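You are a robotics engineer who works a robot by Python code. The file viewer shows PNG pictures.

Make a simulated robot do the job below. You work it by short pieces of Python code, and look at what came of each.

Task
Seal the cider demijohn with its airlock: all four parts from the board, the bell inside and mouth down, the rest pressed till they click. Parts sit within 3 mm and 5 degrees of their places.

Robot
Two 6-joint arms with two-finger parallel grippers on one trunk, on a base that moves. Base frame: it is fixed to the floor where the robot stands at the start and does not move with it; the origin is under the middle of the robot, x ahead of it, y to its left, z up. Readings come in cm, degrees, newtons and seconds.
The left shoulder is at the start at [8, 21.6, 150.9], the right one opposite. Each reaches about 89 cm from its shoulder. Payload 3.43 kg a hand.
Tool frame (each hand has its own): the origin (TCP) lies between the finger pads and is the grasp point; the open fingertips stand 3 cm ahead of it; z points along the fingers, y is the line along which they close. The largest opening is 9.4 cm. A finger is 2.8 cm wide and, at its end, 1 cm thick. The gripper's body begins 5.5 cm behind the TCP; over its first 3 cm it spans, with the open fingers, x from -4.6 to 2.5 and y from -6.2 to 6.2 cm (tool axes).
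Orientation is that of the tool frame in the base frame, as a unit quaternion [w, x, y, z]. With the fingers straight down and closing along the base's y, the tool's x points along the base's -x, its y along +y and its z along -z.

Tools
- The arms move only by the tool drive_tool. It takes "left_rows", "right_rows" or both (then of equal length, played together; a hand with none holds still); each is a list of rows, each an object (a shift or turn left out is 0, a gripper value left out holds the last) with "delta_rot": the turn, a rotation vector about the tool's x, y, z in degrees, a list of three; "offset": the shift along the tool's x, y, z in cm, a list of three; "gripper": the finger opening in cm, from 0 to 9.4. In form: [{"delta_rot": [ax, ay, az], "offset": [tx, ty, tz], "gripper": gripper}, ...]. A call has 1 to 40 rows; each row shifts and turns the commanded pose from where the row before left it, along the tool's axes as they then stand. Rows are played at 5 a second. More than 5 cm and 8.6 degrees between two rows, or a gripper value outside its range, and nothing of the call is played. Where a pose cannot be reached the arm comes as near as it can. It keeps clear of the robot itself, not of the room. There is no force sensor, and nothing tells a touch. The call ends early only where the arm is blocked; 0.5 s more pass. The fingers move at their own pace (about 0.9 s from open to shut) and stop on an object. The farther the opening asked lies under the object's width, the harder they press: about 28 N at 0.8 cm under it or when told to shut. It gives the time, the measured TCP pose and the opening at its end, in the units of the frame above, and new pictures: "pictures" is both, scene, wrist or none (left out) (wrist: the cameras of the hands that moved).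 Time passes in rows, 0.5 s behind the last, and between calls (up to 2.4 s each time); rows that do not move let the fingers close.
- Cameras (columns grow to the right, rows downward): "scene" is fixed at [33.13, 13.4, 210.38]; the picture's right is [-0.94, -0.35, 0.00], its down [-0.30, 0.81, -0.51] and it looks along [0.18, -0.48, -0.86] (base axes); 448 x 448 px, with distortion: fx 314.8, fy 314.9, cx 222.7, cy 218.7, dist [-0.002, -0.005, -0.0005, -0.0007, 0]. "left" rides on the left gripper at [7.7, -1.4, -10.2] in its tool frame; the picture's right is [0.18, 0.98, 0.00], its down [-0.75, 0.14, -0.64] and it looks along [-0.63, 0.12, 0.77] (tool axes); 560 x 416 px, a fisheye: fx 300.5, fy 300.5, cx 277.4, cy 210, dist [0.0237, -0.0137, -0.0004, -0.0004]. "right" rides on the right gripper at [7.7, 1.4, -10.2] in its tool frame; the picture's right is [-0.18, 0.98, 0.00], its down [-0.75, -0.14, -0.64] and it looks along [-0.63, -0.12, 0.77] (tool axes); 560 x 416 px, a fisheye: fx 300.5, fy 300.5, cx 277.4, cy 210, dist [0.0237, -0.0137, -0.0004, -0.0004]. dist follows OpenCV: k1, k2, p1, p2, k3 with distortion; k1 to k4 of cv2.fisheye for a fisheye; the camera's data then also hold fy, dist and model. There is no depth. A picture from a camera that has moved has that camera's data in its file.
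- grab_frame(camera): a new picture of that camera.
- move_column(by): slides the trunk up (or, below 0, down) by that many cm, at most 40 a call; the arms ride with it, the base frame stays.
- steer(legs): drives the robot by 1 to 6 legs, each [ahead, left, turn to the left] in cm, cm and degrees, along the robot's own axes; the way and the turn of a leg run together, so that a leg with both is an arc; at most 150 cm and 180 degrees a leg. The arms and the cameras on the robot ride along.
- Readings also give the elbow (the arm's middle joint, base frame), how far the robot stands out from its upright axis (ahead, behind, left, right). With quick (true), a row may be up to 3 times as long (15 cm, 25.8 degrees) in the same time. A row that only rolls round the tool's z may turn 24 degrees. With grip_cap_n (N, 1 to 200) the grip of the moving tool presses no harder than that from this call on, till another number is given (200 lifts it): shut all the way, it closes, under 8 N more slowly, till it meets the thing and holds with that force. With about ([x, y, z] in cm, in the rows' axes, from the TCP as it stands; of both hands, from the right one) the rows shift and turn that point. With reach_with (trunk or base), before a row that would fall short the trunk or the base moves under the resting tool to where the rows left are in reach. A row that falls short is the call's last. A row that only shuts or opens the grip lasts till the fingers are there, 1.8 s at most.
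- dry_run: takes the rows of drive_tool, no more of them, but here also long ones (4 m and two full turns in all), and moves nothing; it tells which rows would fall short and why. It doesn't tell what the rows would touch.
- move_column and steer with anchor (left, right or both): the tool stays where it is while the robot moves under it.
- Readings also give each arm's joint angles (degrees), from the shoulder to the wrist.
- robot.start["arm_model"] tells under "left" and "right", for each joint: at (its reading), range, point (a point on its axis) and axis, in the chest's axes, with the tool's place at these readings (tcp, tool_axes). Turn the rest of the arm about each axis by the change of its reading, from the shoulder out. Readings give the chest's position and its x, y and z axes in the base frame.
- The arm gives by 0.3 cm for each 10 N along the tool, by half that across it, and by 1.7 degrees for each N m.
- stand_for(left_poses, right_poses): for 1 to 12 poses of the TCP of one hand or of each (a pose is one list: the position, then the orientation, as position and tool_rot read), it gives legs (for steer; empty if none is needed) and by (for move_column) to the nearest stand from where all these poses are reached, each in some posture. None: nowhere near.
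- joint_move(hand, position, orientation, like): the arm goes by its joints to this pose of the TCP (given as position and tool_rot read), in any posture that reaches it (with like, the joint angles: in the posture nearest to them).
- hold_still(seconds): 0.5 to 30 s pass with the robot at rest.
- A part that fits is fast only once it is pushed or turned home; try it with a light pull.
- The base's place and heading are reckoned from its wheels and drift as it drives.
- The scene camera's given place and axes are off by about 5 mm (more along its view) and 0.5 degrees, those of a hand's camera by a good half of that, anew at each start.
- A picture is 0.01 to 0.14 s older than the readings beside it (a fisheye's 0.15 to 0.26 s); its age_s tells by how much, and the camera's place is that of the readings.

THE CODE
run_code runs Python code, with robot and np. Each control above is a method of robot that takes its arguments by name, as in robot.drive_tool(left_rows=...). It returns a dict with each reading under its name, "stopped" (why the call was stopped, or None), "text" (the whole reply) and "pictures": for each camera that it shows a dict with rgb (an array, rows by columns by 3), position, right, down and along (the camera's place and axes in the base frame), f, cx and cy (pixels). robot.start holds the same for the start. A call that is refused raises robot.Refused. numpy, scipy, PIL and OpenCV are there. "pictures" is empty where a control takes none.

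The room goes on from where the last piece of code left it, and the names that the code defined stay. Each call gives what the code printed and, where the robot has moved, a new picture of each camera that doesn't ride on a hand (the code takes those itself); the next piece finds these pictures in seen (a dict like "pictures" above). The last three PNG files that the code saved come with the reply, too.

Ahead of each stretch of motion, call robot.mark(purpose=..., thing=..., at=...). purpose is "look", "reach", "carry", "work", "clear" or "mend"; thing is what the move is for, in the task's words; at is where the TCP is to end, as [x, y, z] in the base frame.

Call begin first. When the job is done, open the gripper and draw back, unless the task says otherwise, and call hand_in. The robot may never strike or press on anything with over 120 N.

Request:
begin()

```text
The code runs in /workdir/runs/start0.
t: 0.0
left_position: [60.52, 20.33, 111.26]
left_tool_rot: [0.0, 0.0, 1.0, 0.001]
left_opening: 9.42
left_joint angles: [-1.4, 31.5, 0.0, 83.2, 0.0, -114.7, 1.4]
left_elbow: [29.96, 21.03, 121.73]
right_position: [40.02, -22.87, 103.17]
right_tool_rot: [0.001, 0.0, 1.0, 0.0]
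right_opening: 9.4
right_joint angles: [2.2, -3.6, 0.0, 116.9, 0.0, -113.3, -2.2]
right_elbow: [9.17, -21.73, 114.21]
trunk travel left (down, up): [-84.0, 0.0]
robot x, y, heading: [0.2, 0.05, 0.1]
stands out: [65.1, 33.2, 30.4, 30.5]
chest position: [0.05, 0.09, 150.93]
chest axes: [[1.0, 0.0, -0.0002], [0.0, 1.0, 0.0], [0.0002, 0.0, 1.0]]
at 0 s; pictures: scene
```

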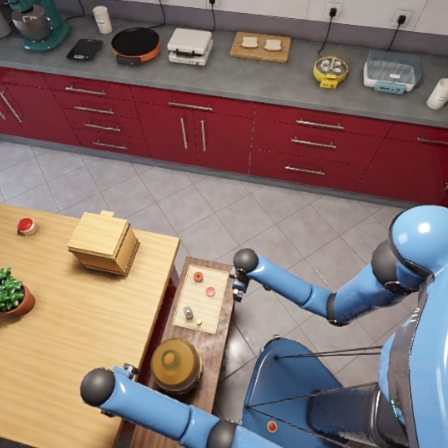

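```python
from PIL import Image
import json
print({k:v for k,v in robot.start.items() if k not in ('pictures','text')})
P={}
for c in ['scene','left','right']:
    r=robot.grab_frame(camera=c)
    p=r['pictures'][c]; P[c]=p
    print(c,{k:v for k,v in p.items() if k!='rgb'})
im=Image.fromarray(P['scene']['rgb']).crop((130,240,270,420)).resize((840,1080),Image.BICUBIC); im.save('s.png')
for c in ['left','right']:
    Image.fromarray(P[c]['rgb']).resize((1120,832),Image.BICUBIC).save(c+'.png')
```

```text
{'stopped': None, 't': 0.0, 'left_position': [60.52, 20.33, 111.26], 'left_tool_rot': [0.0, 0.0, 1.0, 0.001], 'left_opening': 9.42, 'left_joint angles': [-1.4, 31.5, 0.0, 83.2, 0.0, -114.7, 1.4], 'left_elbow': [29.96, 21.03, 121.73], 'right_position': [40.02, -22.87, 103.17], 'right_tool_rot': [0.001, 0.0, 1.0, 0.0], 'right_opening': 9.4, 'right_joint angles': [2.2, -3.6, 0.0, 116.9, 0.0, -113.3, -2.2], 'right_elbow': [9.17, -21.73, 114.21], 'trunk travel left (down, up)': [-84.0, 0.0], 'robot x, y, heading': [0.2, 0.05, 0.1], 'stands out': [65.1, 33.2, 30.4, 30.5], 'chest position': [0.05, 0.09, 150.93], 'chest axes': [[1.0, 0.0, -0.0002], [0.0, 1.0, 0.0], [0.0002, 0.0, 1.0]], 'arm_model': {'left': {'at': [-1.39, 31.52, 0.0, 83.2, 0.0, -114.72, 1.39], 'range': [[-107.0, 107.0], [-66.0, 124.0], [0.0, 0.0], [2.0, 147.0], [-164.0, 164.0], [-115.0, 115.0], [-172.0, 172.0]], 'point': [[7.96, 21.56, 10.21], [7.97, 21.56, 0.02], [13.65, 21.43, -9.24], [30.07, 21.03, -28.93], [40.85, 20.76, -28.04], [60.45, 20.29, -19.01], [60.45, 20.29, -26.01]], 'axis': [[-0.0002, 0.0, 1.0], [-0.0243, -0.9997, 0.0], [0.0, 0.0, 0.0], [-0.0243, -0.9997, 0.0], [-0.908, 0.0221, -0.4184], [-0.0243, -0.9997, 0.0], [-0.0002, 0.0, 1.0]], 'slides': [False, False, False, False, False, False, False], 'tcp':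 [60.46, 20.29, -39.51], 'tool_axes': [[-1.0, 0.0, -0.0002], [0.0, 1.0, 0.0], [0.0002, 0.0, -1.0]]}, 'right': {'at': [2.25, -3.63, 0.0, 116.88, 0.0, -113.25, -2.25], 'range': [[-107.0, 107.0], [-66.0, 124.0], [0.0, 0.0], [2.0, 147.0], [-164.0, 164.0], [-115.0, 115.0], [-172.0, 172.0]], 'point': [[7.96, -21.56, 10.21], [7.97, -21.56, 0.02], [7.28, -21.54, -10.83], [9.38, -21.62, -36.38], [20.16, -22.04, -35.77], [39.99, -22.82, -27.24], [39.99, -22.82, -34.24]], 'axis': [[0.0002, 0.0, -1.0], [-0.0392, -0.9992, 0.0], [0.0, 0.0, 0.0], [-0.0392, -0.9992, 0.0], [0.918, -0.0361, 0.395], [-0.0392, -0.9992, 0.0], [0.0003, 0.0, -1.0]], 'slides': [False, False, False, False, False, False, False], 'tcp': [39.99, -22.82, -47.74], 'tool_axes': [[-1.0, 0.0001, -0.0003], [0.0001, 1.0, 0.0], [0.0003, 0.0, -1.0]]}}}
scene {'position': array([ 33.13,  13.4 , 210.38]), 'right': array([-0.9368, -0.35  ,  0.    ]), 'down': array([-0.301 ,  0.8056, -0.5103]), 'along': array([ 0.1786, -0.478 , -0.86  ]), 'f': 314.8, 'cx': 222.7, 'cy': 218.7, 'fy': 314.9, 'dist': array([-0.002 , -0.005 , -0.0005, -0.0007,  0.    ]), 'model': 'radial', 'age_s': 0.052}
left {'position': array([ 52.8 ,  18.87, 121.36]), 'right': array([-0.1842,  0.9829, -0.0016]), 'down': array([0.7525, 0.142 , 0.6431]), 'along': array([ 0.6324,  0.1172, -0.7657]), 'f': 300.5, 'cx': 277.4, 'cy': 210.0, 'fy': 300.5, 'dist': array([ 0.0237, -0.0137, -0.0004, -0.0004]), 'model': 'fisheye', 'age_s': 0.22}
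right {'position': array([ 32.42, -21.52, 113.22]), 'right': array([1.841e-01, 9.829e-01, 4.000e-04]), 'down': array([ 0.7532, -0.1413,  0.6424]), 'along': array([ 0.6315, -0.118 , -0.7664]), 'f': 300.5, 'cx': 277.4, 'cy': 210.0, 'fy': 300.5, 'dist': array([ 0.0237, -0.0137, -0.0004, -0.0004]), 'model': 'fisheye', 'age_s': 0.237}
at 0 s; pictures: s.png, left.png, right.png
```

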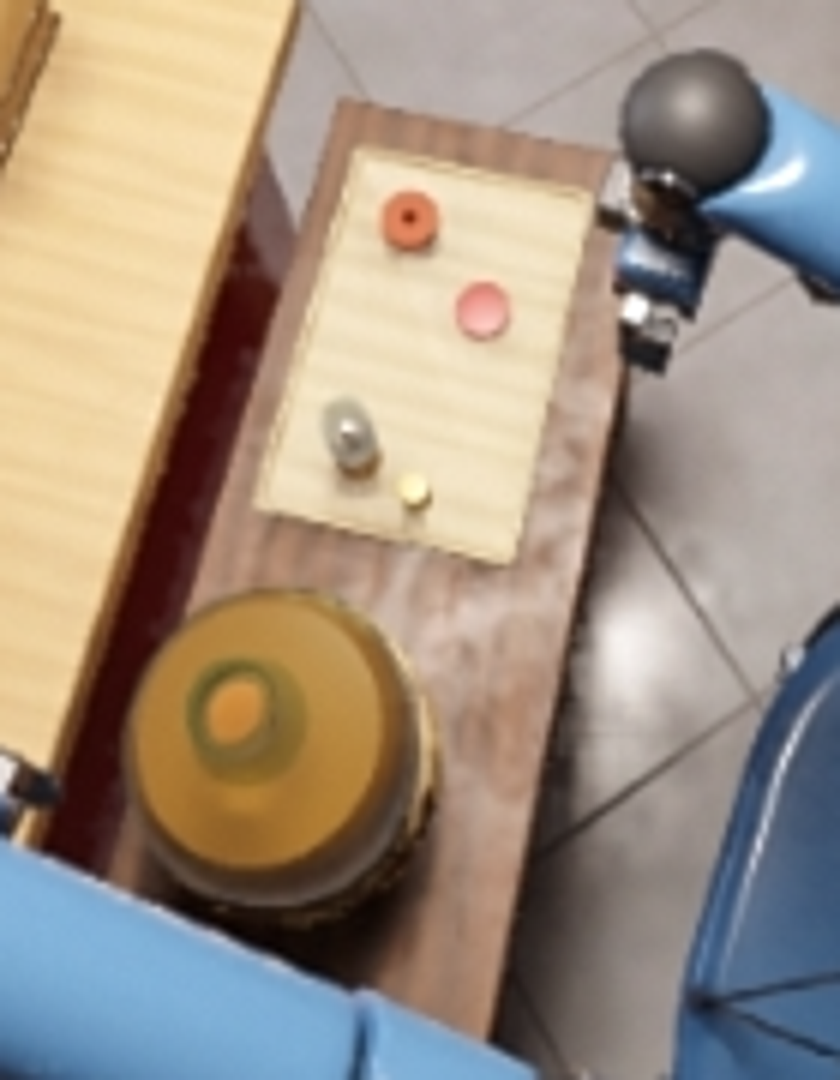

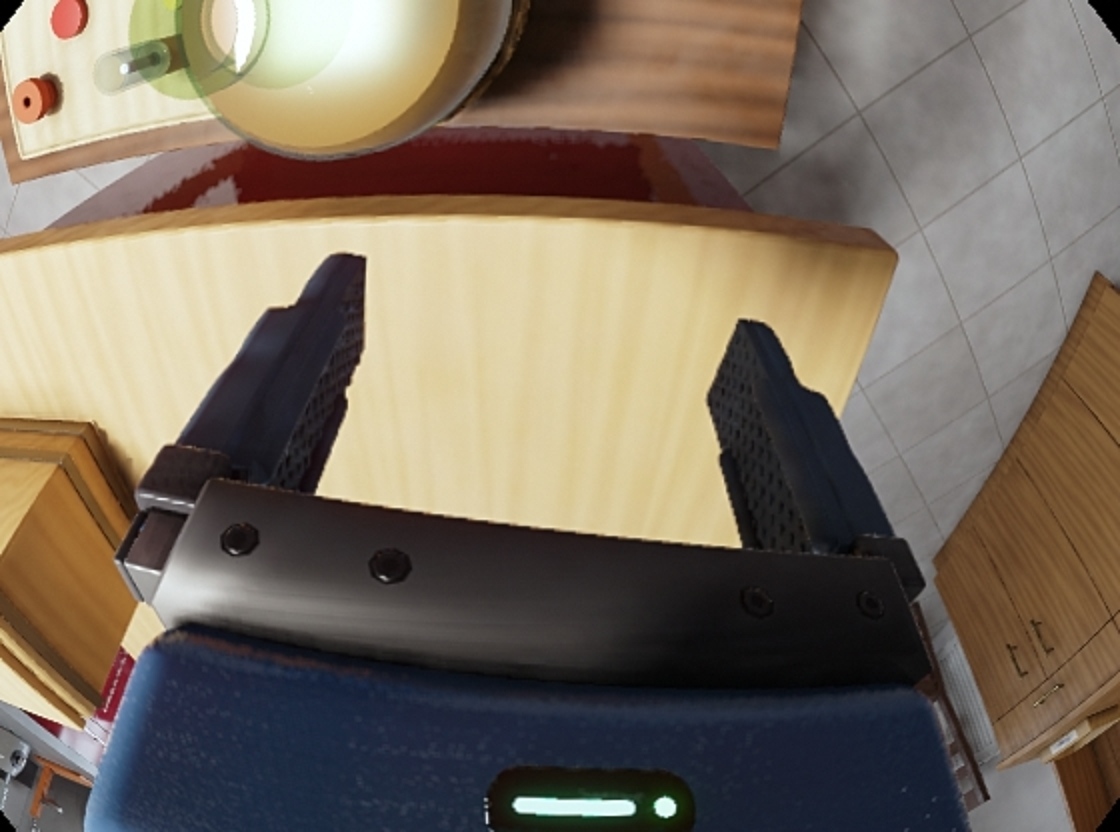

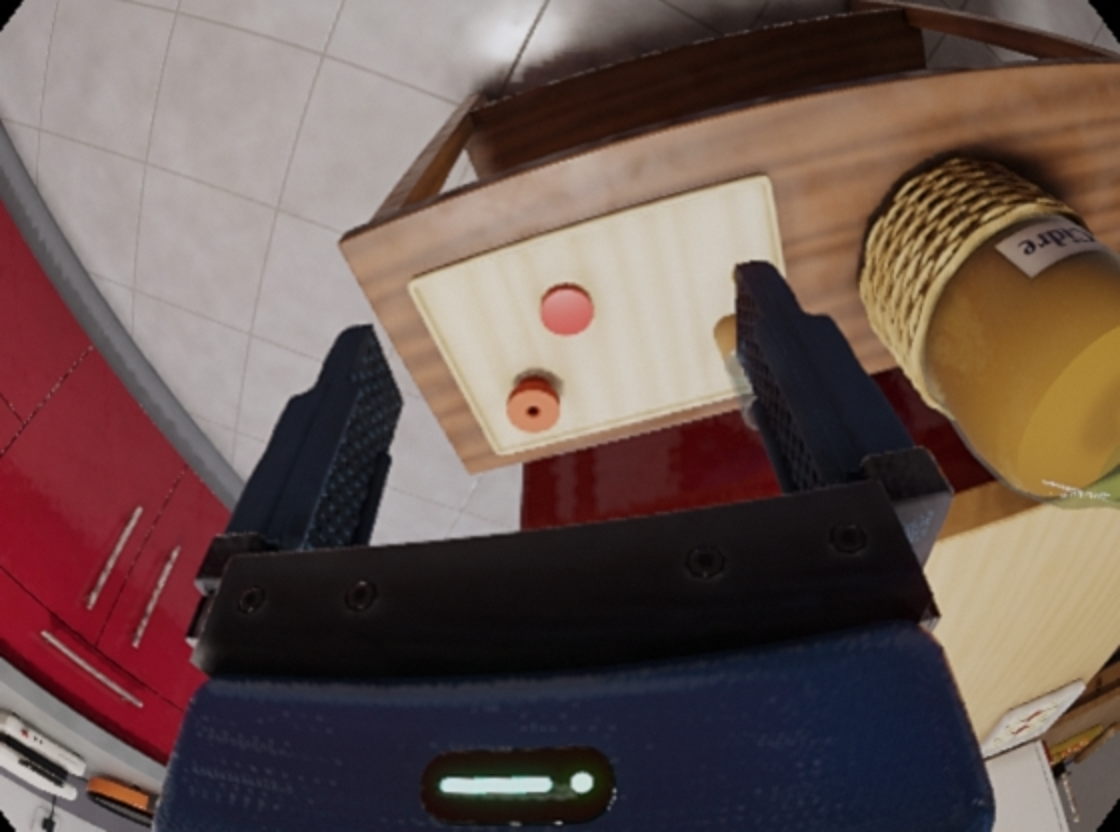

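```python
import cv2
from scipy.spatial.transform import Rotation as Rot
def ray(p,u,v):
    K=np.array([[p['f'],0,p['cx']],[0,p.get('fy',p['f']),p['cy']],[0,0,1]])
    pt=np.array([[[u,v]]],float)
    if p['model']=='fisheye':
        n=cv2.fisheye.undistortPoints(pt,K,np.array(p['dist'],float))[0,0]
    else:
        n=cv2.undistortPoints(pt,K,np.array(p['dist'],float))[0,0]
    d=n[0]*p['right']+n[1]*p['down']+p['along']
    return np.array(p['position'],float),d/np.linalg.norm(d)
def proj(p,X):
    X=np.atleast_2d(np.array(X,float))-p['position']
    c=np.stack([X@p['right'],X@p['down'],X@p['along']],1)
    K=np.array([[p['f'],0,p['cx']],[0,p.get('fy',p['f']),p['cy']],[0,0,1]])
    if p['model']=='fisheye':
        r=np.hypot(c[:,0],c[:,1]); th=np.arctan2(r,c[:,2]); k=p['dist']
        td=th*(1+k[0]*th**2+k[1]*th**4+k[2]*th**6+k[3]*th**8)
        s=td/np.maximum(r,1e-9)
        return np.stack([p['cx']+p['f']*c[:,0]*s,p['cy']+p['fy']*c[:,1]*s],1)
    return cv2.projectPoints(c.reshape(-1,1,3),np.zeros(3),np.zeros(3),K,np.array(p['dist'],float))[0][:,0]
def tri(*obs):
    A=np.zeros((3,3));b=np.zeros(3);rs=[]
    for p,u,v in obs:
        o,d=ray(p,u,v);M=np.eye(3)-np.outer(d,d);A+=M;b+=M@o;rs.append((o,M))
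    X=np.linalg.solve(A,b)
    return X.round(2),[round(float(np.linalg.norm(M@(X-o))),2) for o,M in rs]
def onz(p,u,v,z):
    o,d=ray(p,u,v);return (o+d*(z-o[2])/d[2]).round(2)
def crop(p,box,s,name):
    im=Image.fromarray(p['rgb']).crop(box).resize((int((box[2]-box[0])*s),int((box[3]-box[1])*s)),Image.BICUBIC); im.save(name); return im
S=lambda x,y:(P['scene'],130+(x+.5)/6-.5,240+(y+.5)/6-.5)
L=lambda x,y:(P['left'],(x+.5)/2-.5,(y+.5)/2-.5)
R=lambda x,y:(P['right'],(x+.5)/2-.5,(y+.5)/2-.5)
print('bung top',tri(S(408,217),L(27,101),R(533,410)))
print('cap top',tri(S(483,309),L(68,17),R(567,311)))
print('board c1',tri(S(356,147),L(22,160),R(496,455)))
print('board c2',tri(S(592,190),R(408,283)))
print('board c3',tri(S(515,565),R(768,174)))
print('bench c',tri(S(337,99),L(13,183),R(472,473)))
print('body top',tri(S(347,422),L(113,72)))
print('neck',tri(S(232,704),L(180,42)))
crop(P['left'],(0,0,180,100),6,'left.png')
crop(P['right'],(220,110,420,240),6,'right.png')
crop(P['scene'],(170,260,230,340),14,'s.png')
```

```text
bung top (array([ 61.56, -29.08,  75.9 ]), [0.58, 0.3, 0.32])
cap top (array([ 54.22, -25.04,  73.7 ]), [0.77, 0.41, 0.44])
board c1 (array([ 68.31, -33.95,  73.08]), [0.61, 0.4, 0.25])
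board c2 (array([ 49.  , -35.71,  75.94]), [0.59, 0.59])
board c3 (array([45.13, -9.46, 75.09]), [0.4, 0.4])
bench c (array([ 71.47, -37.46,  71.85]), [0.57, 0.25, 0.35])
body top (array([ 58.7 , -12.94,  81.27]), [0.41, 0.41])
neck (array([ 54.36,   7.01, 102.56]), [0.51, 0.51])
at 0 s; pictures: left.png, right.png, s.png
```

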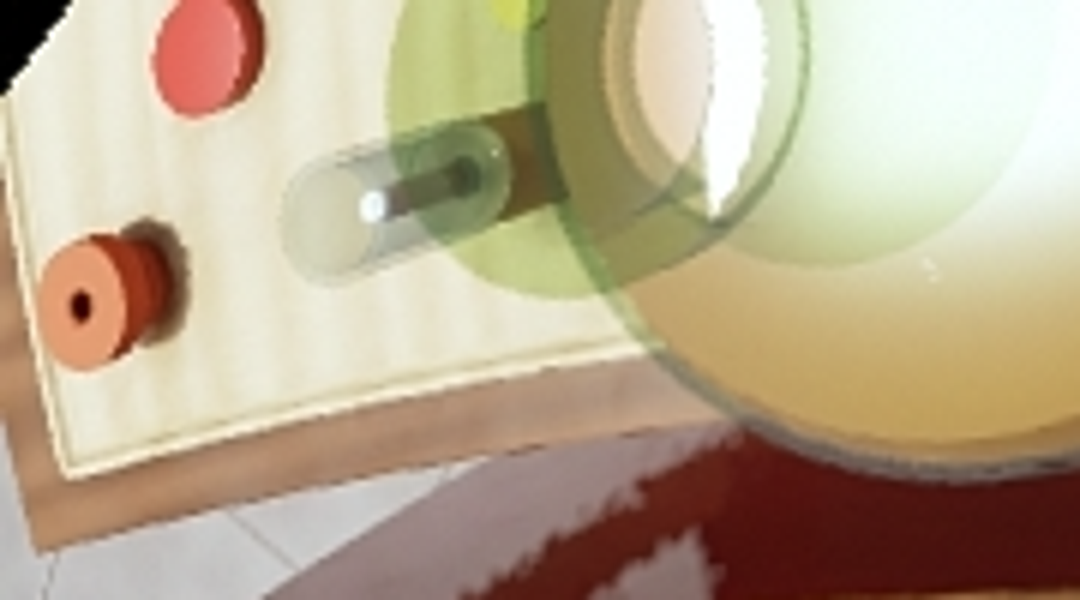

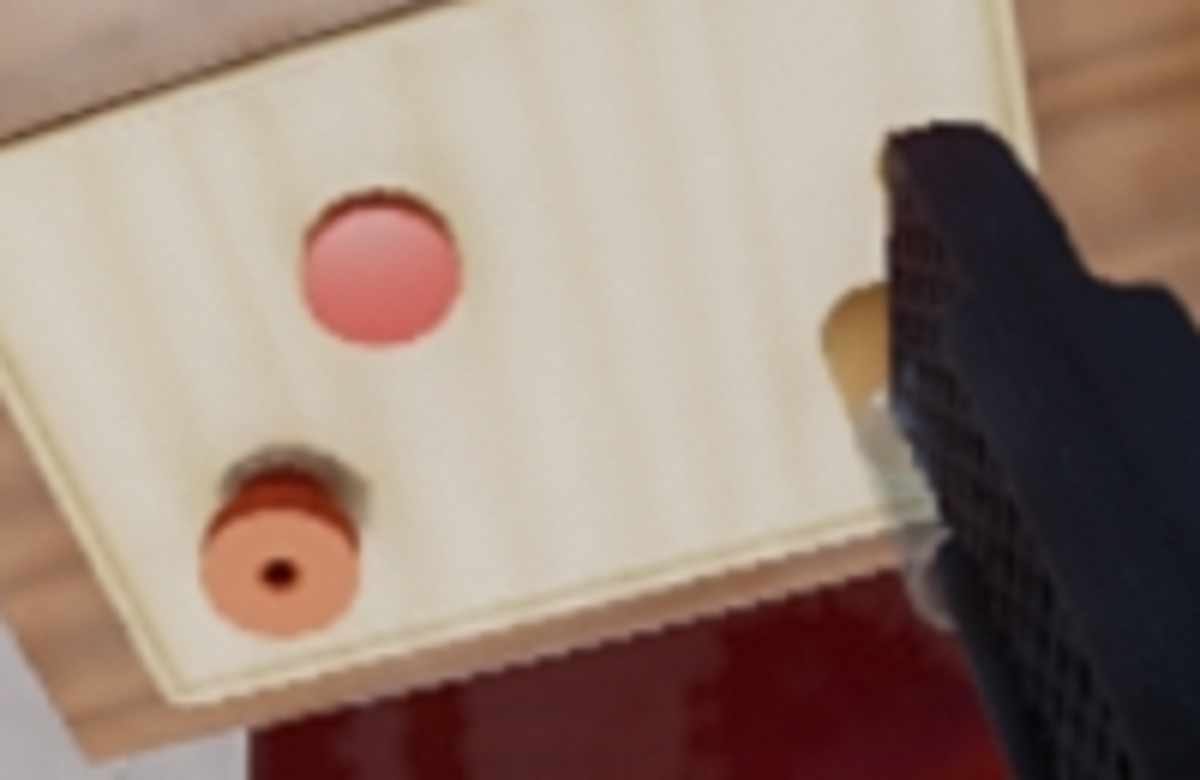

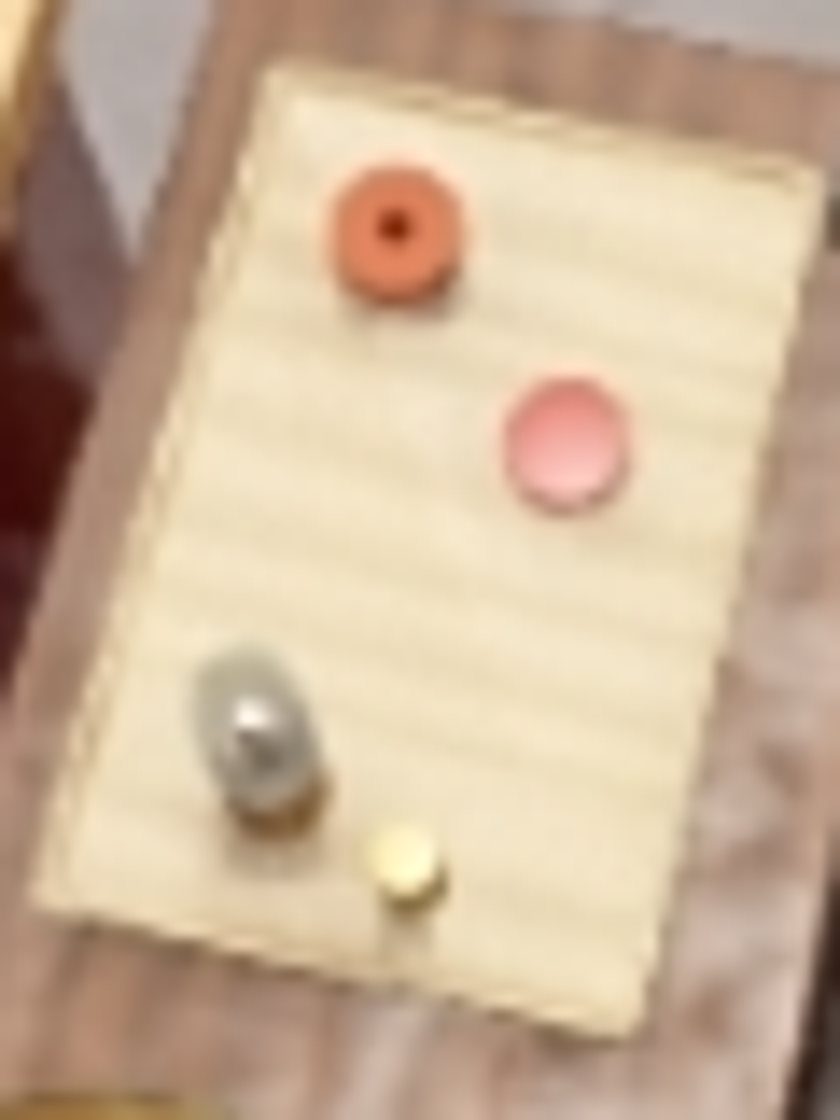

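```python
from scipy.optimize import least_squares
AM=robot.start['arm_model']
def fk(hand,q,dz=0):
    m=AM[hand]; Rm=np.eye(3); t=np.zeros(3); pts=[]
    for i in range(7):
        a=np.array(m['axis'][i]); p=np.array(m['point'][i])
        pts.append(Rm@p+t)
        if np.linalg.norm(a)<.5: continue
        Ri=Rot.from_rotvec(a/np.linalg.norm(a)*np.radians(q[i]-m['at'][i])).as_matrix()
        t=Rm@(p-Ri@p)+t; Rm=Rm@Ri
    ch=np.array([0.05,0.09,150.93+dz])
    return Rm@np.array(m['tcp'])+t+ch, Rm@np.array(m['tool_axes']).T, np.array(pts)+ch
def ik(hand,pos,Rt,dz=0,q0=None):
    m=AM[hand]; idx=[0,1,3,4,5,6]
    q0=np.array(m['at'] if q0 is None else q0,float)
    def f(x):
        q=q0.copy(); q[idx]=x
        p,Rm,_=fk(hand,q,dz)
        return np.r_[p-pos,20*Rot.from_matrix(Rm@Rt.T).as_rotvec()]
    s=least_squares(f,q0[idx]); q=q0.copy(); q[idx]=s.x
    return q.round(1),round(float(np.linalg.norm(s.fun)),2)
R0=np.array([[-1,0,0],[0,1,0],[0,0,-1.]])
def ori(yaw,tilt):
    return Rot.from_euler('z',yaw,degrees=True).as_matrix()@Rot.from_euler('y',-tilt,degrees=True).as_matrix()@R0
for dz in (0,-4,-7,-10):
  for tilt in (0,10,15,20,25):
    o=[]
    for pos,yaw in (((61.5,-29,78),-8),((54,-25,75.5),-5),((53,-9,77),15),((54.4,7,111),31),((54.4,7,118),31)):
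        q,e=ik('right',np.array(pos),ori(yaw,tilt),dz); o.append((float(q[3]),float(q[5]),e))
    print(dz,tilt,o)
print('table corner',onz(P['scene'],179,238,90), tri((P['scene'],179,238),R(0,0))[1])
for z in (88,90,92): print(z,onz(P['scene'],179,238,z),onz(P['scene'],113,447,z),onz(*L(560,213),z),onz(*L(895,252),z))
print('bell',onz(P['scene'],170+405/14-.5,260+858/14-.5,76), tri((P['scene'],170+405/14-.5,260+858/14-.5),(P['left'],520/6-.5,0)))
# finger tips in the right picture
p=P['right']; Rr=ori(0,0); T=np.array(robot.start['right_position'])
print(2*proj(p,[T+Rr@np.array([x,y,3]) for x in (1.4,-1.4) for y in (-4.7,4.7)]))
```

```text
0 0 [(12.5, -42.3, 5.74), (12.5, -41.6, 2.84), (12.5, -43.8, 2.16), (77.3, -111.8, 0.0), (83.2, -121.8, 0.0)]
0 10 [(12.5, -34.1, 4.09), (12.5, -32.4, 1.23), (12.5, -34.7, 0.47), (86.8, -105.4, 0.0), (92.6, -115.7, 0.0)]
0 15 [(12.5, -29.6, 3.39), (12.5, -27.2, 0.58), (22.3, -34.3, 0.0), (90.8, -101.6, 0.0), (96.7, -112.1, 0.0)]
0 20 [(12.5, -24.8, 2.8), (12.5, -21.4, 0.06), (30.5, -32.2, 0.0), (94.4, -97.3, 0.0), (100.4, -108.1, 0.0)]
0 25 [(12.5, -19.6, 2.33), (23.2, -20.8, 0.0), (34.3, -27.8, 0.0), (97.5, -92.6, 0.0), (103.7, -103.6, 0.0)]
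-4 0 [(12.5, -48.2, 3.38), (12.5, -48.3, 0.27), (24.8, -56.6, 0.0), (81.0, -117.6, 0.0), (85.4, -127.0, 0.0)]
-4 10 [(12.5, -40.0, 1.53), (38.7, -50.3, 0.0), (43.9, -54.3, 0.0), (90.4, -111.4, 0.0), (94.7, -121.2, 0.0)]
-4 15 [(12.5, -35.3, 0.71), (44.1, -46.8, 0.0), (48.8, -50.5, 0.0), (94.5, -107.7, 0.0), (98.9, -117.8, 0.0)]
-4 20 [(13.3, -30.5, 0.0), (47.7, -42.3, 0.0), (52.1, -45.9, 0.0), (98.1, -103.5, 0.0), (102.7, -113.9, 0.0)]
-4 25 [(28.0, -31.9, 0.0), (49.9, -37.0, 0.0), (54.3, -40.5, 0.0), (101.3, -99.0, 0.0), (106.1, -109.7, 0.0)]
-7 0 [(12.5, -53.0, 1.75), (39.4, -64.9, 0.0), (43.9, -68.5, 0.0), (83.2, -121.8, 0.0), (86.5, -130.7, 0.0)]
-7 10 [(22.9, -50.0, 0.0), (52.2, -59.3, 0.0), (55.7, -62.4, 0.0), (92.6, -115.7, 0.0), (95.8, -125.2, 0.0)]
-7 15 [(34.9, -50.1, 0.0), (56.2, -55.0, 0.0), (59.6, -58.1, 0.0), (96.7, -112.1, 0.0), (100.0, -121.8, 0.0)]
-7 20 [(41.4, -47.2, 0.0), (59.1, -50.1, 0.0), (62.4, -53.1, 0.0), (100.4, -108.1, 0.0), (103.9, -118.1, 0.0)]
-7 25 [(45.6, -43.1, 0.0), (61.1, -44.5, 0.0), (64.4, -47.6, 0.0), (103.7, -103.6, 0.0), (107.4, -114.0, 0.0)]
-10 0 [(12.5, -58.0, 0.24), (51.9, -73.4, 0.0), (54.9, -76.4, 0.0), (84.9, -125.8, 0.0), (87.1, -134.2, 0.0)]
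-10 10 [(42.1, -62.2, 0.0), (62.0, -66.4, 0.0), (64.7, -69.2, 0.0), (94.2, -119.9, 0.0), (96.4, -128.9, 0.0)]
-10 15 [(48.4, -59.3, 0.0), (65.5, -61.8, 0.0), (68.2, -64.6, 0.0), (98.4, -116.4, 0.0), (100.7, -125.7, 0.0)]
-10 20 [(53.1, -55.4, 0.0), (68.2, -56.7, 0.0), (70.9, -59.5, 0.0), (102.2, -112.5, 0.0), (104.6, -122.2, 0.0)]
-10 25 [(56.5, -50.8, 0.0), (70.0, -51.1, 0.0), (72.8, -53.9, 0.0), (105.6, -108.2, 0.0), (108.3, -118.2, 0.0)]
table corner [ 72.32 -37.93  90.  ] [11.07, 11.07]
88 [ 72.97 -38.78  88.  ] [61.62 36.33 88.  ] [64.89 21.36 88.  ] [62.09 43.16 88.  ]
90 [ 72.32 -37.93  90.  ] [61.16 35.95 90.  ] [64.16 21.21 90.  ] [61.53 41.7  90.  ]
92 [ 71.67 -37.08  92.  ] [60.69 35.58 92.  ] [63.44 21.06 92.  ] [60.97 40.24 92.  ]
bell [ 53.2  -11.46  76.  ] (array([ 53.9 , -11.92,  74.15]), [0.43, 0.43])
[[365.51859468 307.51686948]
 [740.44887248 244.49850652]
 [400.72067456 393.10594472]
 [742.19252084 341.24855837]]
at 0 s; pictures: none, as the robot has not moved
```

```python
from scipy.spatial.transform import Slerp
from scipy.interpolate import PchipInterpolator
def qR(q): return Rot.from_quat([q[1],q[2],q[3],q[0]]).as_matrix()
ST=dict(robot.start)
def pose(h,r=None):
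    r=r or ST
    return np.array(r[h+'_position'],float),qR(r[h+'_tool_rot'])
def path(start,wps,step=3.0,ang=7.0,n=None,ease=True):
    # wps: list of (pos,R); smooth curve through them
    Ps=np.array([start[0]]+[np.array(w[0],float) for w in wps]); Rs=[start[1]]+[w[1] for w in wps]
    d=[max(np.linalg.norm(Ps[i+1]-Ps[i])/step,np.degrees(Rot.from_matrix(Rs[i].T@Rs[i+1]).magnitude())/ang,1e-3) for i in range(len(wps))]
    s=np.r_[0,np.cumsum(d)]
    if n is None: n=max(1,int(np.ceil(s[-1]*(1.2 if ease else 1))))
    u=np.arange(1,n+1)/n
    if ease: u=0.6*u+0.4*(3*u**2-2*u**3)
    u=np.clip(u*s[-1],0,s[-1])
    pp=PchipInterpolator(s,Ps)(u); rr=Slerp(s,Rot.from_matrix(np.array(Rs)))(u).as_matrix()
    return list(zip(pp,rr))
def rows_of(start,pl,grip=None):
    p,Rm=start; rows=[]
    for i,(p2,R2) in enumerate(pl):
        row={'offset':[round(float(x),4) for x in Rm.T@(p2-p)],'delta_rot':[round(float(x),4) for x in np.degrees(Rot.from_matrix(Rm.T@R2).as_rotvec())]}
        if grip is not None:
            g=grip[i] if isinstance(grip,(list,np.ndarray)) else grip
            if g is not None: row['gripper']=float(g)
        rows.append(row); p,Rm=p2,R2
    return rows
def show(r):
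    ST.update({k:v for k,v in r.items() if k not in('pictures','text')})
    print('t',r.get('t'),'stopped',r['stopped'])
    for h in('left','right'):
        if h+'_position' in r:
            p,Rm=pose(h,r); z=Rm[:,2]; y=Rm[:,1]
            print(h,p,'yaw %.1f tilt %.1f roll %.1f'%(np.degrees(np.arctan2(-y[0],y[1])),np.degrees(np.arccos(-z[2])),np.degrees(np.arcsin(y[2]))),'open',r[h+'_opening'],r[h+'_joint angles'])
    print('chest',r.get('chest position'))
VIEWS={}
def snap(name,cams=('right',),save=True,s=2):
    for c in cams:
        p=dict(robot.grab_frame(camera=c)['pictures'][c])
        if c!='scene': p['tcp']=pose(c); p['open']=ST[c+'_opening']
        p['cam']=c
        VIEWS[name+'_'+c[0]]=p
        if save: Image.fromarray(p['rgb']).resize((p['rgb'].shape[1]*s,p['rgb'].shape[0]*s),Image.BICUBIC).save(name+'_'+c[0]+'.png')
for c in('left','right'):
    VIEWS['v0_'+c[0]]=dict(P[c],tcp=pose(c),open=9.4,cam=c)
VIEWS['v0_s']=dict(P['scene'],cam='scene')
RL=ori(-62,65); camL=np.array([42.7,29.1,107.]); TL=camL-RL@np.array([7.7,-1.4,-10.2])
print(TL, ik('left',TL,RL,-6,q0=[15,10,0,110,70,-70,0]))
sl=pose('left'); sl=(sl[0]-[0,0,6],sl[1])
pl=path(sl,[((54,22,109),ori(-28,33)),(TL,RL)])
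q=None
for p_,R_ in pl:
    q,e=ik('left',p_,R_,-6,q0=q); print(p_.round(1),q,e)
sl0=pose('left')
print(robot.dry_run(left_rows=rows_of(sl,pl))['text'])
```

```text
[ 49.80381698  18.72173966 109.66786369] (array([ 22.2,   2.3,   0. , 111.5,  64.8, -95. , -66. ]), 0.0)
[ 59.8  20.7 105.7] [  -0.9   29.1    0.    87.9    0.7 -114.2   -1.2] 0.0
[ 59.1  21.  106.2] [-1.000e-01  2.640e+01  0.000e+00  9.320e+01  1.900e+00 -1.135e+02
 -4.300e+00] 0.0
[ 58.2  21.3 106.8] [   0.9   23.5    0.    98.7    3.6 -112.4   -7.8] 0.0
[ 57.3  21.6 107.4] [   2.2   20.5    0.   104.     5.8 -110.8  -11.5] 0.0
[ 56.4  21.8 108. ] [   3.6   17.4    0.   109.     8.6 -108.6  -15.6] 0.0
[ 55.5  21.9 108.5] [   5.3   14.2    0.   113.3   12.  -105.8  -19.9] 0.0
[ 54.6  22.  108.8] [   7.2   11.1    0.   116.9   16.  -102.5  -24.8] 0.0
[ 53.8  22.  109. ] [  9.6   8.2   0.  119.3  21.1 -99.2 -30. ] 0.0
[ 53.1  21.9 109.2] [ 12.6   6.4   0.  119.9  28.1 -97.4 -35.1] 0.0
[ 52.4  21.6 109.3] [ 15.2   5.    0.  119.9  35.  -96.  -40.3] 0.0
[ 51.8  21.2 109.4] [ 17.5   3.8   0.  119.2  41.6 -95.  -45.5] 0.0
[ 51.2  20.8 109.5] [ 19.3   3.    0.  118.   47.6 -94.5 -50.5] 0.0
[ 50.7  20.2 109.6] [ 20.6   2.5   0.  116.5  53.  -94.3 -55.1] 0.0
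[ 50.3  19.7 109.6] [ 21.4   2.3   0.  114.8  57.7 -94.4 -59.3] 0.0
[ 50.   19.2 109.7] [ 21.9   2.2   0.  113.1  61.7 -94.7 -63. ] 0.0
[ 49.8  18.7 109.7] [ 22.2   2.3   0.  111.5  64.8 -95.  -66. ] 0.0
every row is in reach
at 0 s; pictures: scene
```

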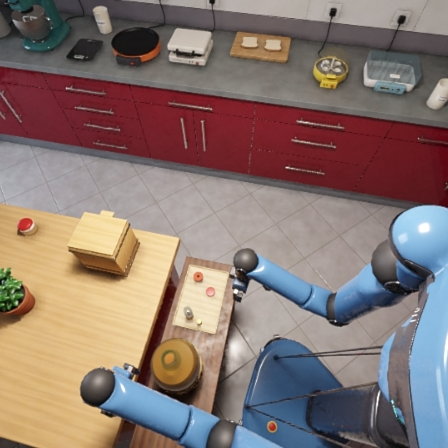

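```python
robot.mark(purpose='reach',thing='bung',at=[61.5,-29,78])
r=robot.move_column(by=-6); show(r)
snap('v1',('left','right'),save=False)
Rb=ori(-8,20)
pre=np.array([61.5,-29.1,78.0])+np.array([-2.5,0.3,7.5])
sl=pose('left'); sr=pose('right')
n=16
pl=path(sl,[((54,22,109),ori(-28,33)),(TL,RL)],n=n)
pr=path(sr,[(pre,Rb)],n=n)
lr=rows_of(sl,pl); rr=rows_of(sr,pr,grip=7.0)
d=robot.dry_run(left_rows=lr,right_rows=rr); print(d['text'])
if 'every row' in d['text']:
    r=robot.drive_tool(left_rows=lr,right_rows=rr); show(r)
    snap('v2',('left','right'))
```

```text
t 1.3 stopped None
left [ 60.62  20.24 105.35] yaw -0.0 tilt 0.1 roll 0.1 open 9.42 [-1.4, 31.6, 0.0, 83.2, 0.0, -114.8, 1.4]
right [ 40.12 -22.82  97.09] yaw -0.0 tilt 0.1 roll 0.0 open 9.4 [2.2, -3.6, 0.0, 117.0, 0.0, -113.3, -2.2]
chest [0.01, -0.09, 144.93]
every row is in reach
t 5.0 stopped None
left [ 49.73  18.81 109.66] yaw -61.8 tilt 64.9 roll -0.1 open 9.42 [22.4, 2.3, 0.0, 111.7, 65.0, -95.2, -65.9]
right [ 58.91 -28.79  85.17] yaw -7.8 tilt 19.8 roll 0.1 open 7.0 [8.2, 15.2, 0.0, 70.2, 0.4, -65.6, -0.5]
chest [0.05, -0.08, 144.93]
at 5 s; pictures: scene, v2_l.png, v2_r.png
```

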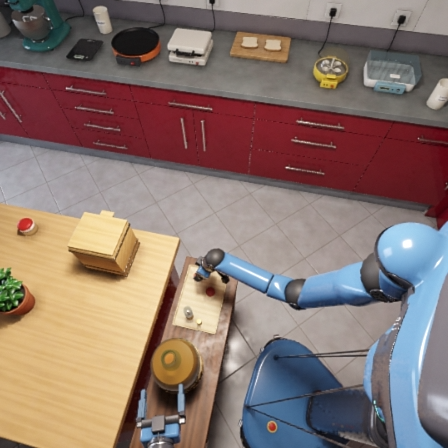

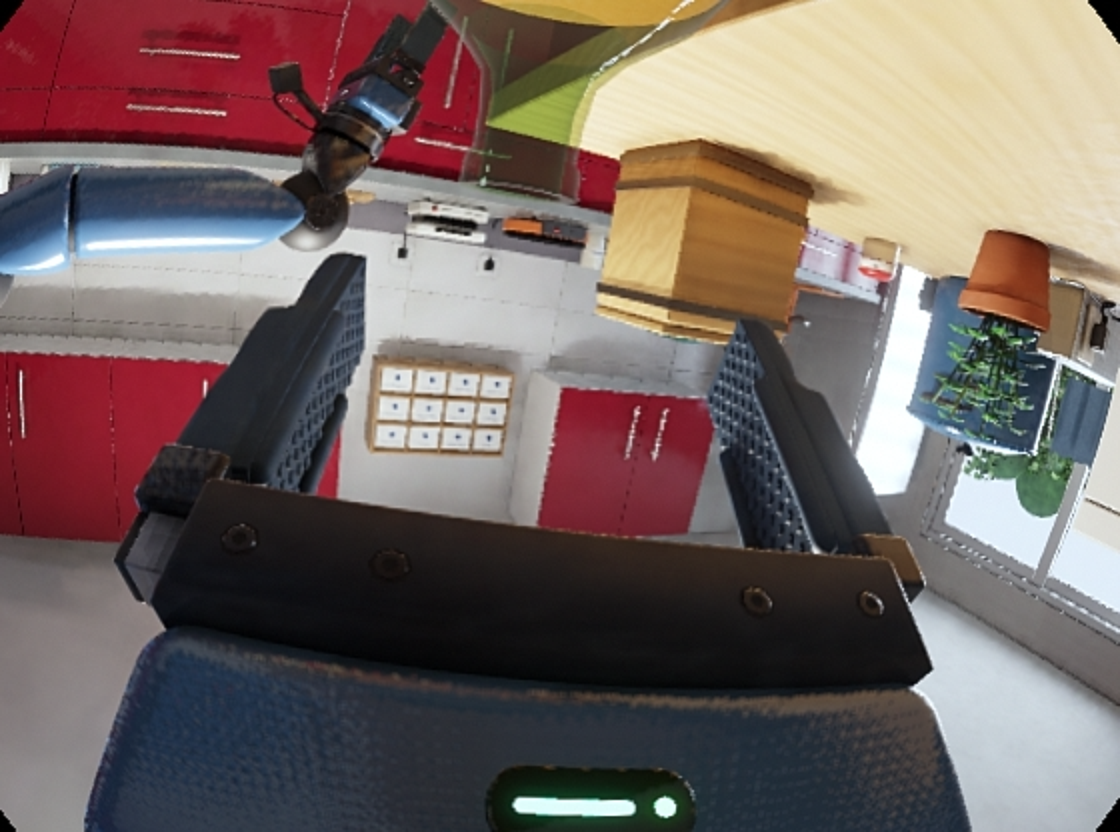

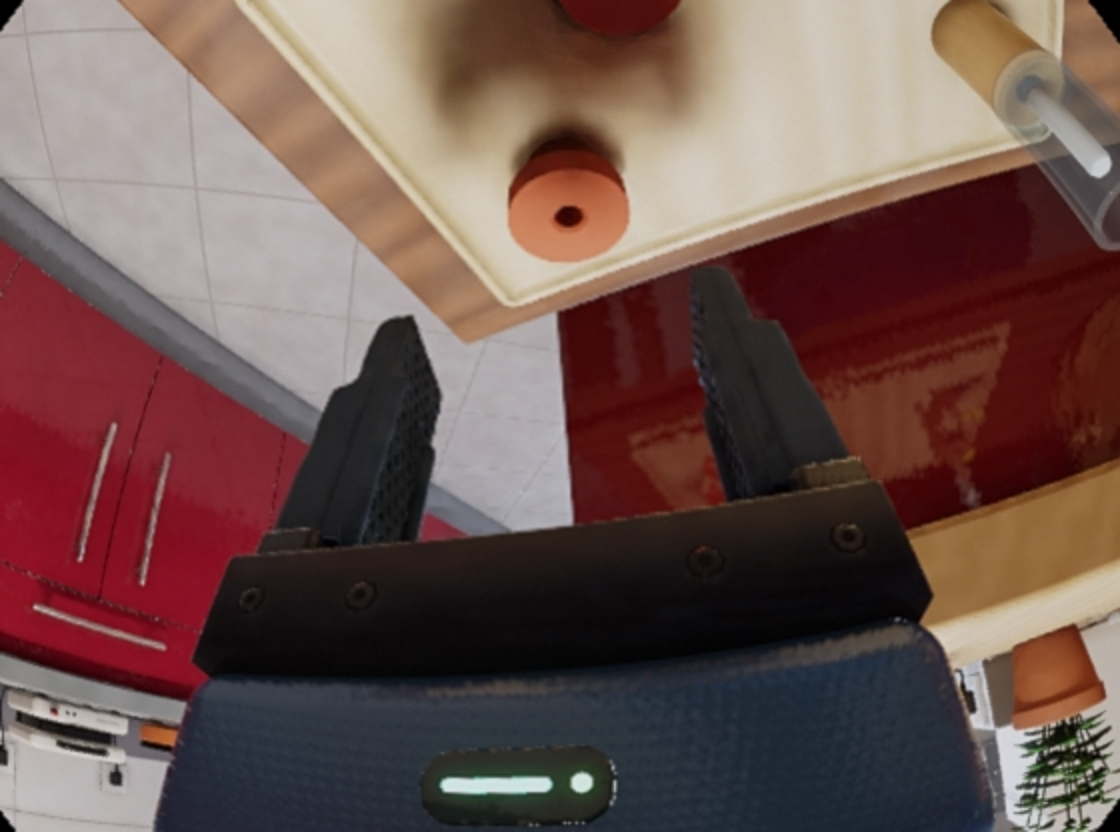

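```python
for k,p in VIEWS.items():
    if 'tcp' in p:
        T,Rm=p['tcp']; Rc=np.stack([p['right'],p['down'],p['along']],1)
        print(k,(Rm.T@(p['position']-T)).round(2),(Rm.T@Rc).round(4).ravel())
from PIL import ImageDraw
def zoom(key,box,s,marks=(),circles=(),grid=10,gain=1.0):
    p=VIEWS[key]
    a=np.clip(p['rgb'].astype(float)*gain,0,255).astype(np.uint8)
    im=Image.fromarray(a).crop(box).resize((int((box[2]-box[0])*s),int((box[3]-box[1])*s)),Image.BICUBIC)
    d=ImageDraw.Draw(im); f=lambda u,v:((u-box[0]+.5)*s,(v-box[1]+.5)*s)
    if grid:
        for u in range((box[0]//grid+1)*grid,box[2],grid):
            x=f(u,0)[0]; d.line([x,0,x,6],fill=(0,255,255)); d.text((x-8,7),str(u),fill=(0,255,255))
        for v in range((box[1]//grid+1)*grid,box[3],grid):
            y=f(0,v)[1]; d.line([0,y,6,y],fill=(0,255,255)); d.text((8,y-5),str(v),fill=(0,255,255))
    pc=cal(p) if 'cal' in globals() else p
    for X in marks:
        x,y=f(*proj(pc,X)[0]); d.line([x-5,y,x+5,y],fill=(0,255,0)); d.line([x,y-5,x,y+5],fill=(0,255,0))
    for c,r_ in circles:
        a=np.linspace(0,2*np.pi,48,endpoint=False)
        for u,v in proj(pc,np.array(c)+r_*np.stack([np.cos(a),np.sin(a),0*a],1)):
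            x,y=f(u,v); d.ellipse([x-1,y-1,x+1,y+1],fill=(0,255,255))
    return im
def sheet(ims,name,cols=2):
    w=max(i.width for i in ims);h=max(i.height for i in ims);rows=(len(ims)+cols-1)//cols
    o=Image.new('RGB',(w*min(cols,len(ims)),h*rows))
    for i,im in enumerate(ims): o.paste(im,((i%cols)*w,(i//cols)*h))
    o.save(name)
sheet([zoom('v0_r',(230,130,310,240),7),zoom('v1_r',(230,130,310,240),7)],'a.png')
sheet([zoom('v2_r',(220,50,330,180),8)],'b.png')
sheet([zoom('v2_l',(215,20,315,120),7,gain=1.5),zoom('v1_l',(0,0,175,175),4)],'c.png')
```

```text
v0_l [  7.72  -1.44 -10.1 ] [ 0.1842 -0.7525 -0.6324  0.9829  0.1433  0.1157  0.0036 -0.6428  0.7659]
v0_r [  7.58   1.35 -10.07] [-0.1841 -0.7545 -0.63    0.9829 -0.1413 -0.118  -0.     -0.6409  0.7677]
v1_l [  7.73  -1.45 -10.18] [ 0.1841 -0.7553 -0.6291  0.9829  0.1421  0.1171  0.001  -0.6398  0.7684]
v1_r [  7.76   1.32 -10.22] [-0.1837 -0.7552 -0.6292  0.983  -0.1419 -0.1168 -0.001  -0.64    0.7685]
v2_l [ 7.8  -1.44 -9.97] [ 0.1847 -0.7526 -0.6319  0.9828  0.1438  0.1158  0.0037 -0.6425  0.7664]
v2_r [  7.68   1.36 -10.34] [-0.1837 -0.7547 -0.63    0.983  -0.1416 -0.1168 -0.001  -0.6407  0.7678]
at 5 s; pictures: a.png, b.png, c.png
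```

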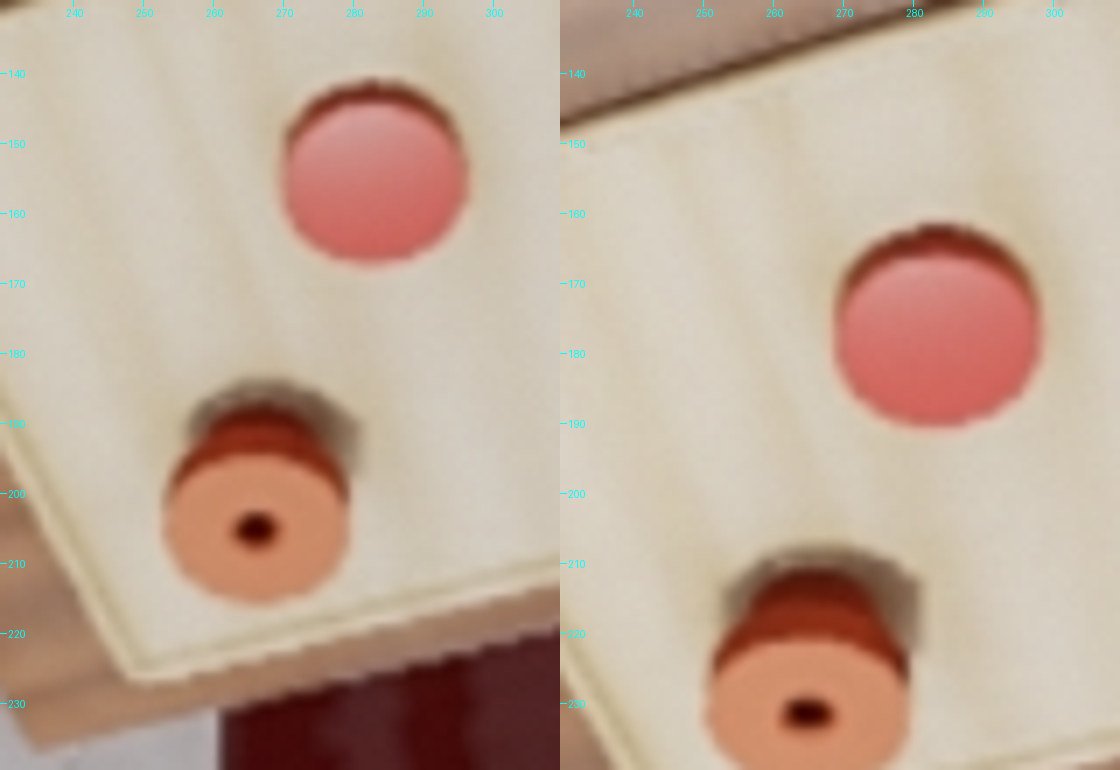

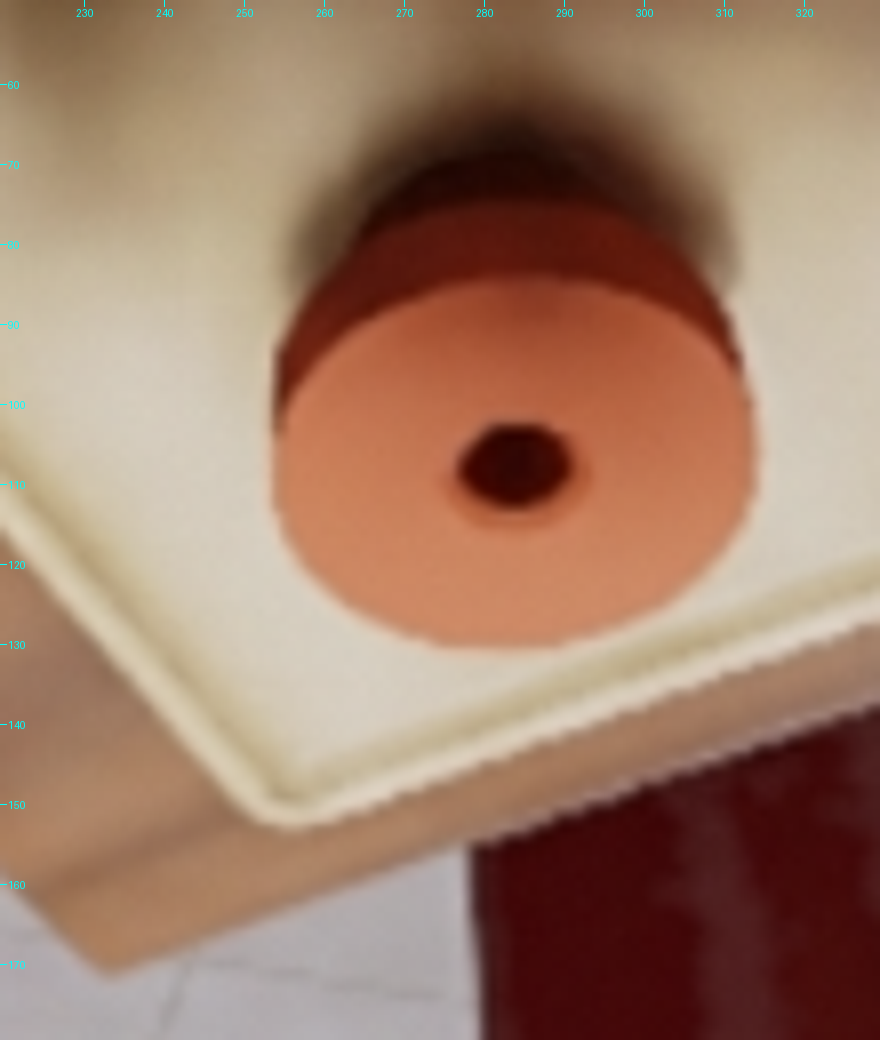

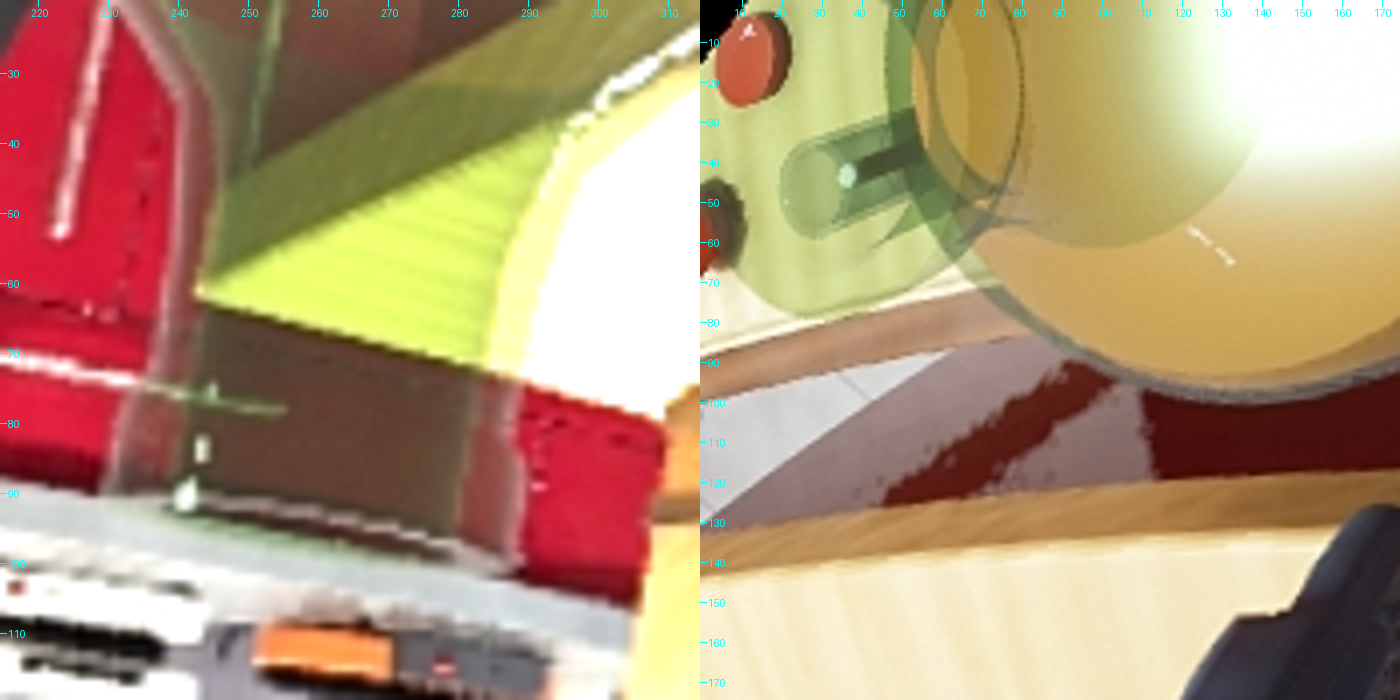

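```python
from scipy.ndimage import map_coordinates, gaussian_filter
MOUNT={'right':np.array([7.7,1.38,-10.2]),'left':np.array([7.72,-1.41,-10.17])}
def _mr(h):
    Ms=[p['tcp'][1].T@np.stack([p['right'],p['down'],p['along']],1) for p in VIEWS.values() if p['cam']==h]
    return Rot.from_matrix(np.array(Ms)).mean().as_matrix()
MR={h:_mr(h) for h in('left','right')}
CAL={'left':np.zeros(6),'right':np.zeros(6),'scene':np.zeros(6)}
def toolpose(p):
    T,Rm=p['tcp']; h=p['cam']
    Rc=Rot.from_matrix(np.stack([p['right'],p['down'],p['along']],1)).as_matrix()
    R2=Rot.from_matrix(np.array([Rm,Rc@MR[h].T])).mean().as_matrix()
    return 0.5*(T+p['position']-R2@MOUNT[h]),R2
def cal(p,c=None,dv=None):
    h=p['cam']; c=CAL[h] if c is None else c
    dv=p.get('dv',np.zeros(6)) if dv is None else dv
    if h=='scene':
        pos=p['position']+c[:3]; Rc=np.stack([p['right'],p['down'],p['along']],1)@Rot.from_rotvec(np.radians(c[3:])).as_matrix()
    else:
        if 'tp' not in p: p['tp']=toolpose(p)
        T,Rm=p['tp']; T=T+dv[:3]; Rm=Rm@Rot.from_rotvec(np.radians(dv[3:])).as_matrix()
        pos=T+Rm@(MOUNT[h]+c[:3]); Rc=Rm@MR[h]@Rot.from_rotvec(np.radians(c[3:])).as_matrix()
    q={k:p[k] for k in('f','fy','cx','cy','dist','model')}
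    q.update(position=pos,right=Rc[:,0],down=Rc[:,1],along=Rc[:,2]); return q
def V(key,u,v): return (cal(VIEWS[key]),u,v)
def edges(key,c,r_,a0=0,a1=360,n=36,w=2.5,minc=12):
    p=VIEWS[key]; pc=cal(p); img=gaussian_filter(p['rgb'].astype(float),(0.5,0.5,0))
    a=np.radians(np.linspace(a0,a1,n,endpoint=False)); out=[]
    C=lambda a:np.array(c)+r_*np.stack([np.cos(a),np.sin(a),0*a],1)
    uv=proj(pc,C(a)); t=proj(pc,C(a+.01))-uv; t/=np.linalg.norm(t,axis=1)[:,None]; nn=np.stack([-t[:,1],t[:,0]],1)
    s=np.arange(-w,w+.01,.1)
    for q,m in zip(uv,nn):
        if not(3<q[0]<img.shape[1]-4 and 3<q[1]<img.shape[0]-4): continue
        pts=q+s[:,None]*m
        f=lambda d:np.stack([map_coordinates(img[...,k],[(pts+d*m)[:,1],(pts+d*m)[:,0]],order=1) for k in range(3)],1)
        g=np.linalg.norm(f(.7)-f(-.7),axis=1); i=g.argmax()
        if g[i]>minc and 1<i<len(s)-2:
            ww=np.clip(g-0.7*g[i],0,None)*(np.abs(s-s[i])<1.2); out.append(q+m*(ww@s)/ww.sum())
    return np.array(out)
_A=np.linspace(0,2*np.pi,181); _C=np.stack([np.cos(_A),np.sin(_A),0*_A],1)
def cres(pc,c,r_,pts,Rm=None):
    uv=proj(pc,np.array(c)+r_*(_C if Rm is None else _C@Rm.T)); a=uv[:-1]; d=uv[1:]-a; mid=a+d/2
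    i=np.argmin(((pts[:,None]-mid[None])**2).sum(2),1)
    e=pts-a[i]; dd=d[i]/np.linalg.norm(d[i],axis=1)[:,None]
    return e[:,0]*dd[:,1]-e[:,1]*dd[:,0]
def fitc(obs,x0,fix={}):
    x0=np.array(x0,float); free=[i for i in range(4) if i not in fix]
    for i,v in fix.items(): x0[i]=v
    pcs=[(cal(VIEWS[k]),np.array(pts,float)) for k,pts in obs]
    def f(y):
        x=x0.copy(); x[free]=y
        return np.concatenate([cres(pc,x[:3],x[3],pts) for pc,pts in pcs])
    s=least_squares(f,x0[free],loss='soft_l1',f_scale=.5); x0[free]=s.x
    return x0.round(2),round(float(np.sqrt(np.mean(s.fun**2))),2)
print(tri(V('v0_r',266,205),V('v1_r',264.7,231.3),V('v2_r',283.8,108)))
print(tri(V('v0_r',266,205),V('v1_r',264.7,231.3),V('v2_r',283.8,108),V('v0_l',13,50.3)))
print('board corner',tri(V('v0_r',248.6,226),V('v2_r',254.5,152)),'bench',tri(V('v0_r',235,236.8),V('v2_r',233,171.5)))
X,_=tri(V('v0_r',266,205),V('v1_r',264.7,231.3),V('v2_r',283.8,108))
EO={}
for k,uv in (('v0_r',(266,205)),('v1_r',(264.7,231.3)),('v2_r',(283.8,108))):
    c=onz(*V(k,*uv),X[2]); e=edges(k,c,2.05,w=3.5); x,_=fitc([(k,e)],[*c,2.05],{2:X[2]})
    e=edges(k,x[:3],x[3],w=1.5); EO[k]=e; print(k,len(e),fitc([(k,e)],x,{2:X[2]}))
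xb,er=fitc(list(EO.items()),x); print(xb,er)
sheet([zoom('v2_r',(230,250-130,380,260),5),zoom('v2_r',(170,140,250,240),7),zoom('v1_r',(160,140,240,240),7),zoom('v2_r',(320,120,400,220),7),zoom('v1_r',(340,115,420,215),7),zoom('v2_r',(450,0,560,135),5)],'a.png',3)
```

```text
(array([ 61.74, -28.77,  76.05]), [0.07, 0.05, 0.12])
(array([ 61.73, -28.76,  76.03]), [0.07, 0.04, 0.13, 0.06])
board corner (array([ 67.84, -33.28,  73.65]), [0.14, 0.14]) bench (array([ 71.8 , -37.25,  71.84]), [0.1, 0.1])
v0_r 34 (array([ 61.77, -28.81,  76.05,   2.17]), 0.32)
v1_r 35 (array([ 61.77, -28.77,  76.05,   2.16]), 0.33)
v2_r 35 (array([ 61.97, -28.73,  76.05,   2.13]), 0.19)
[ 62.43 -28.85  75.44   2.21] 0.65
at 5 s; pictures: none, as the robot has not moved
```

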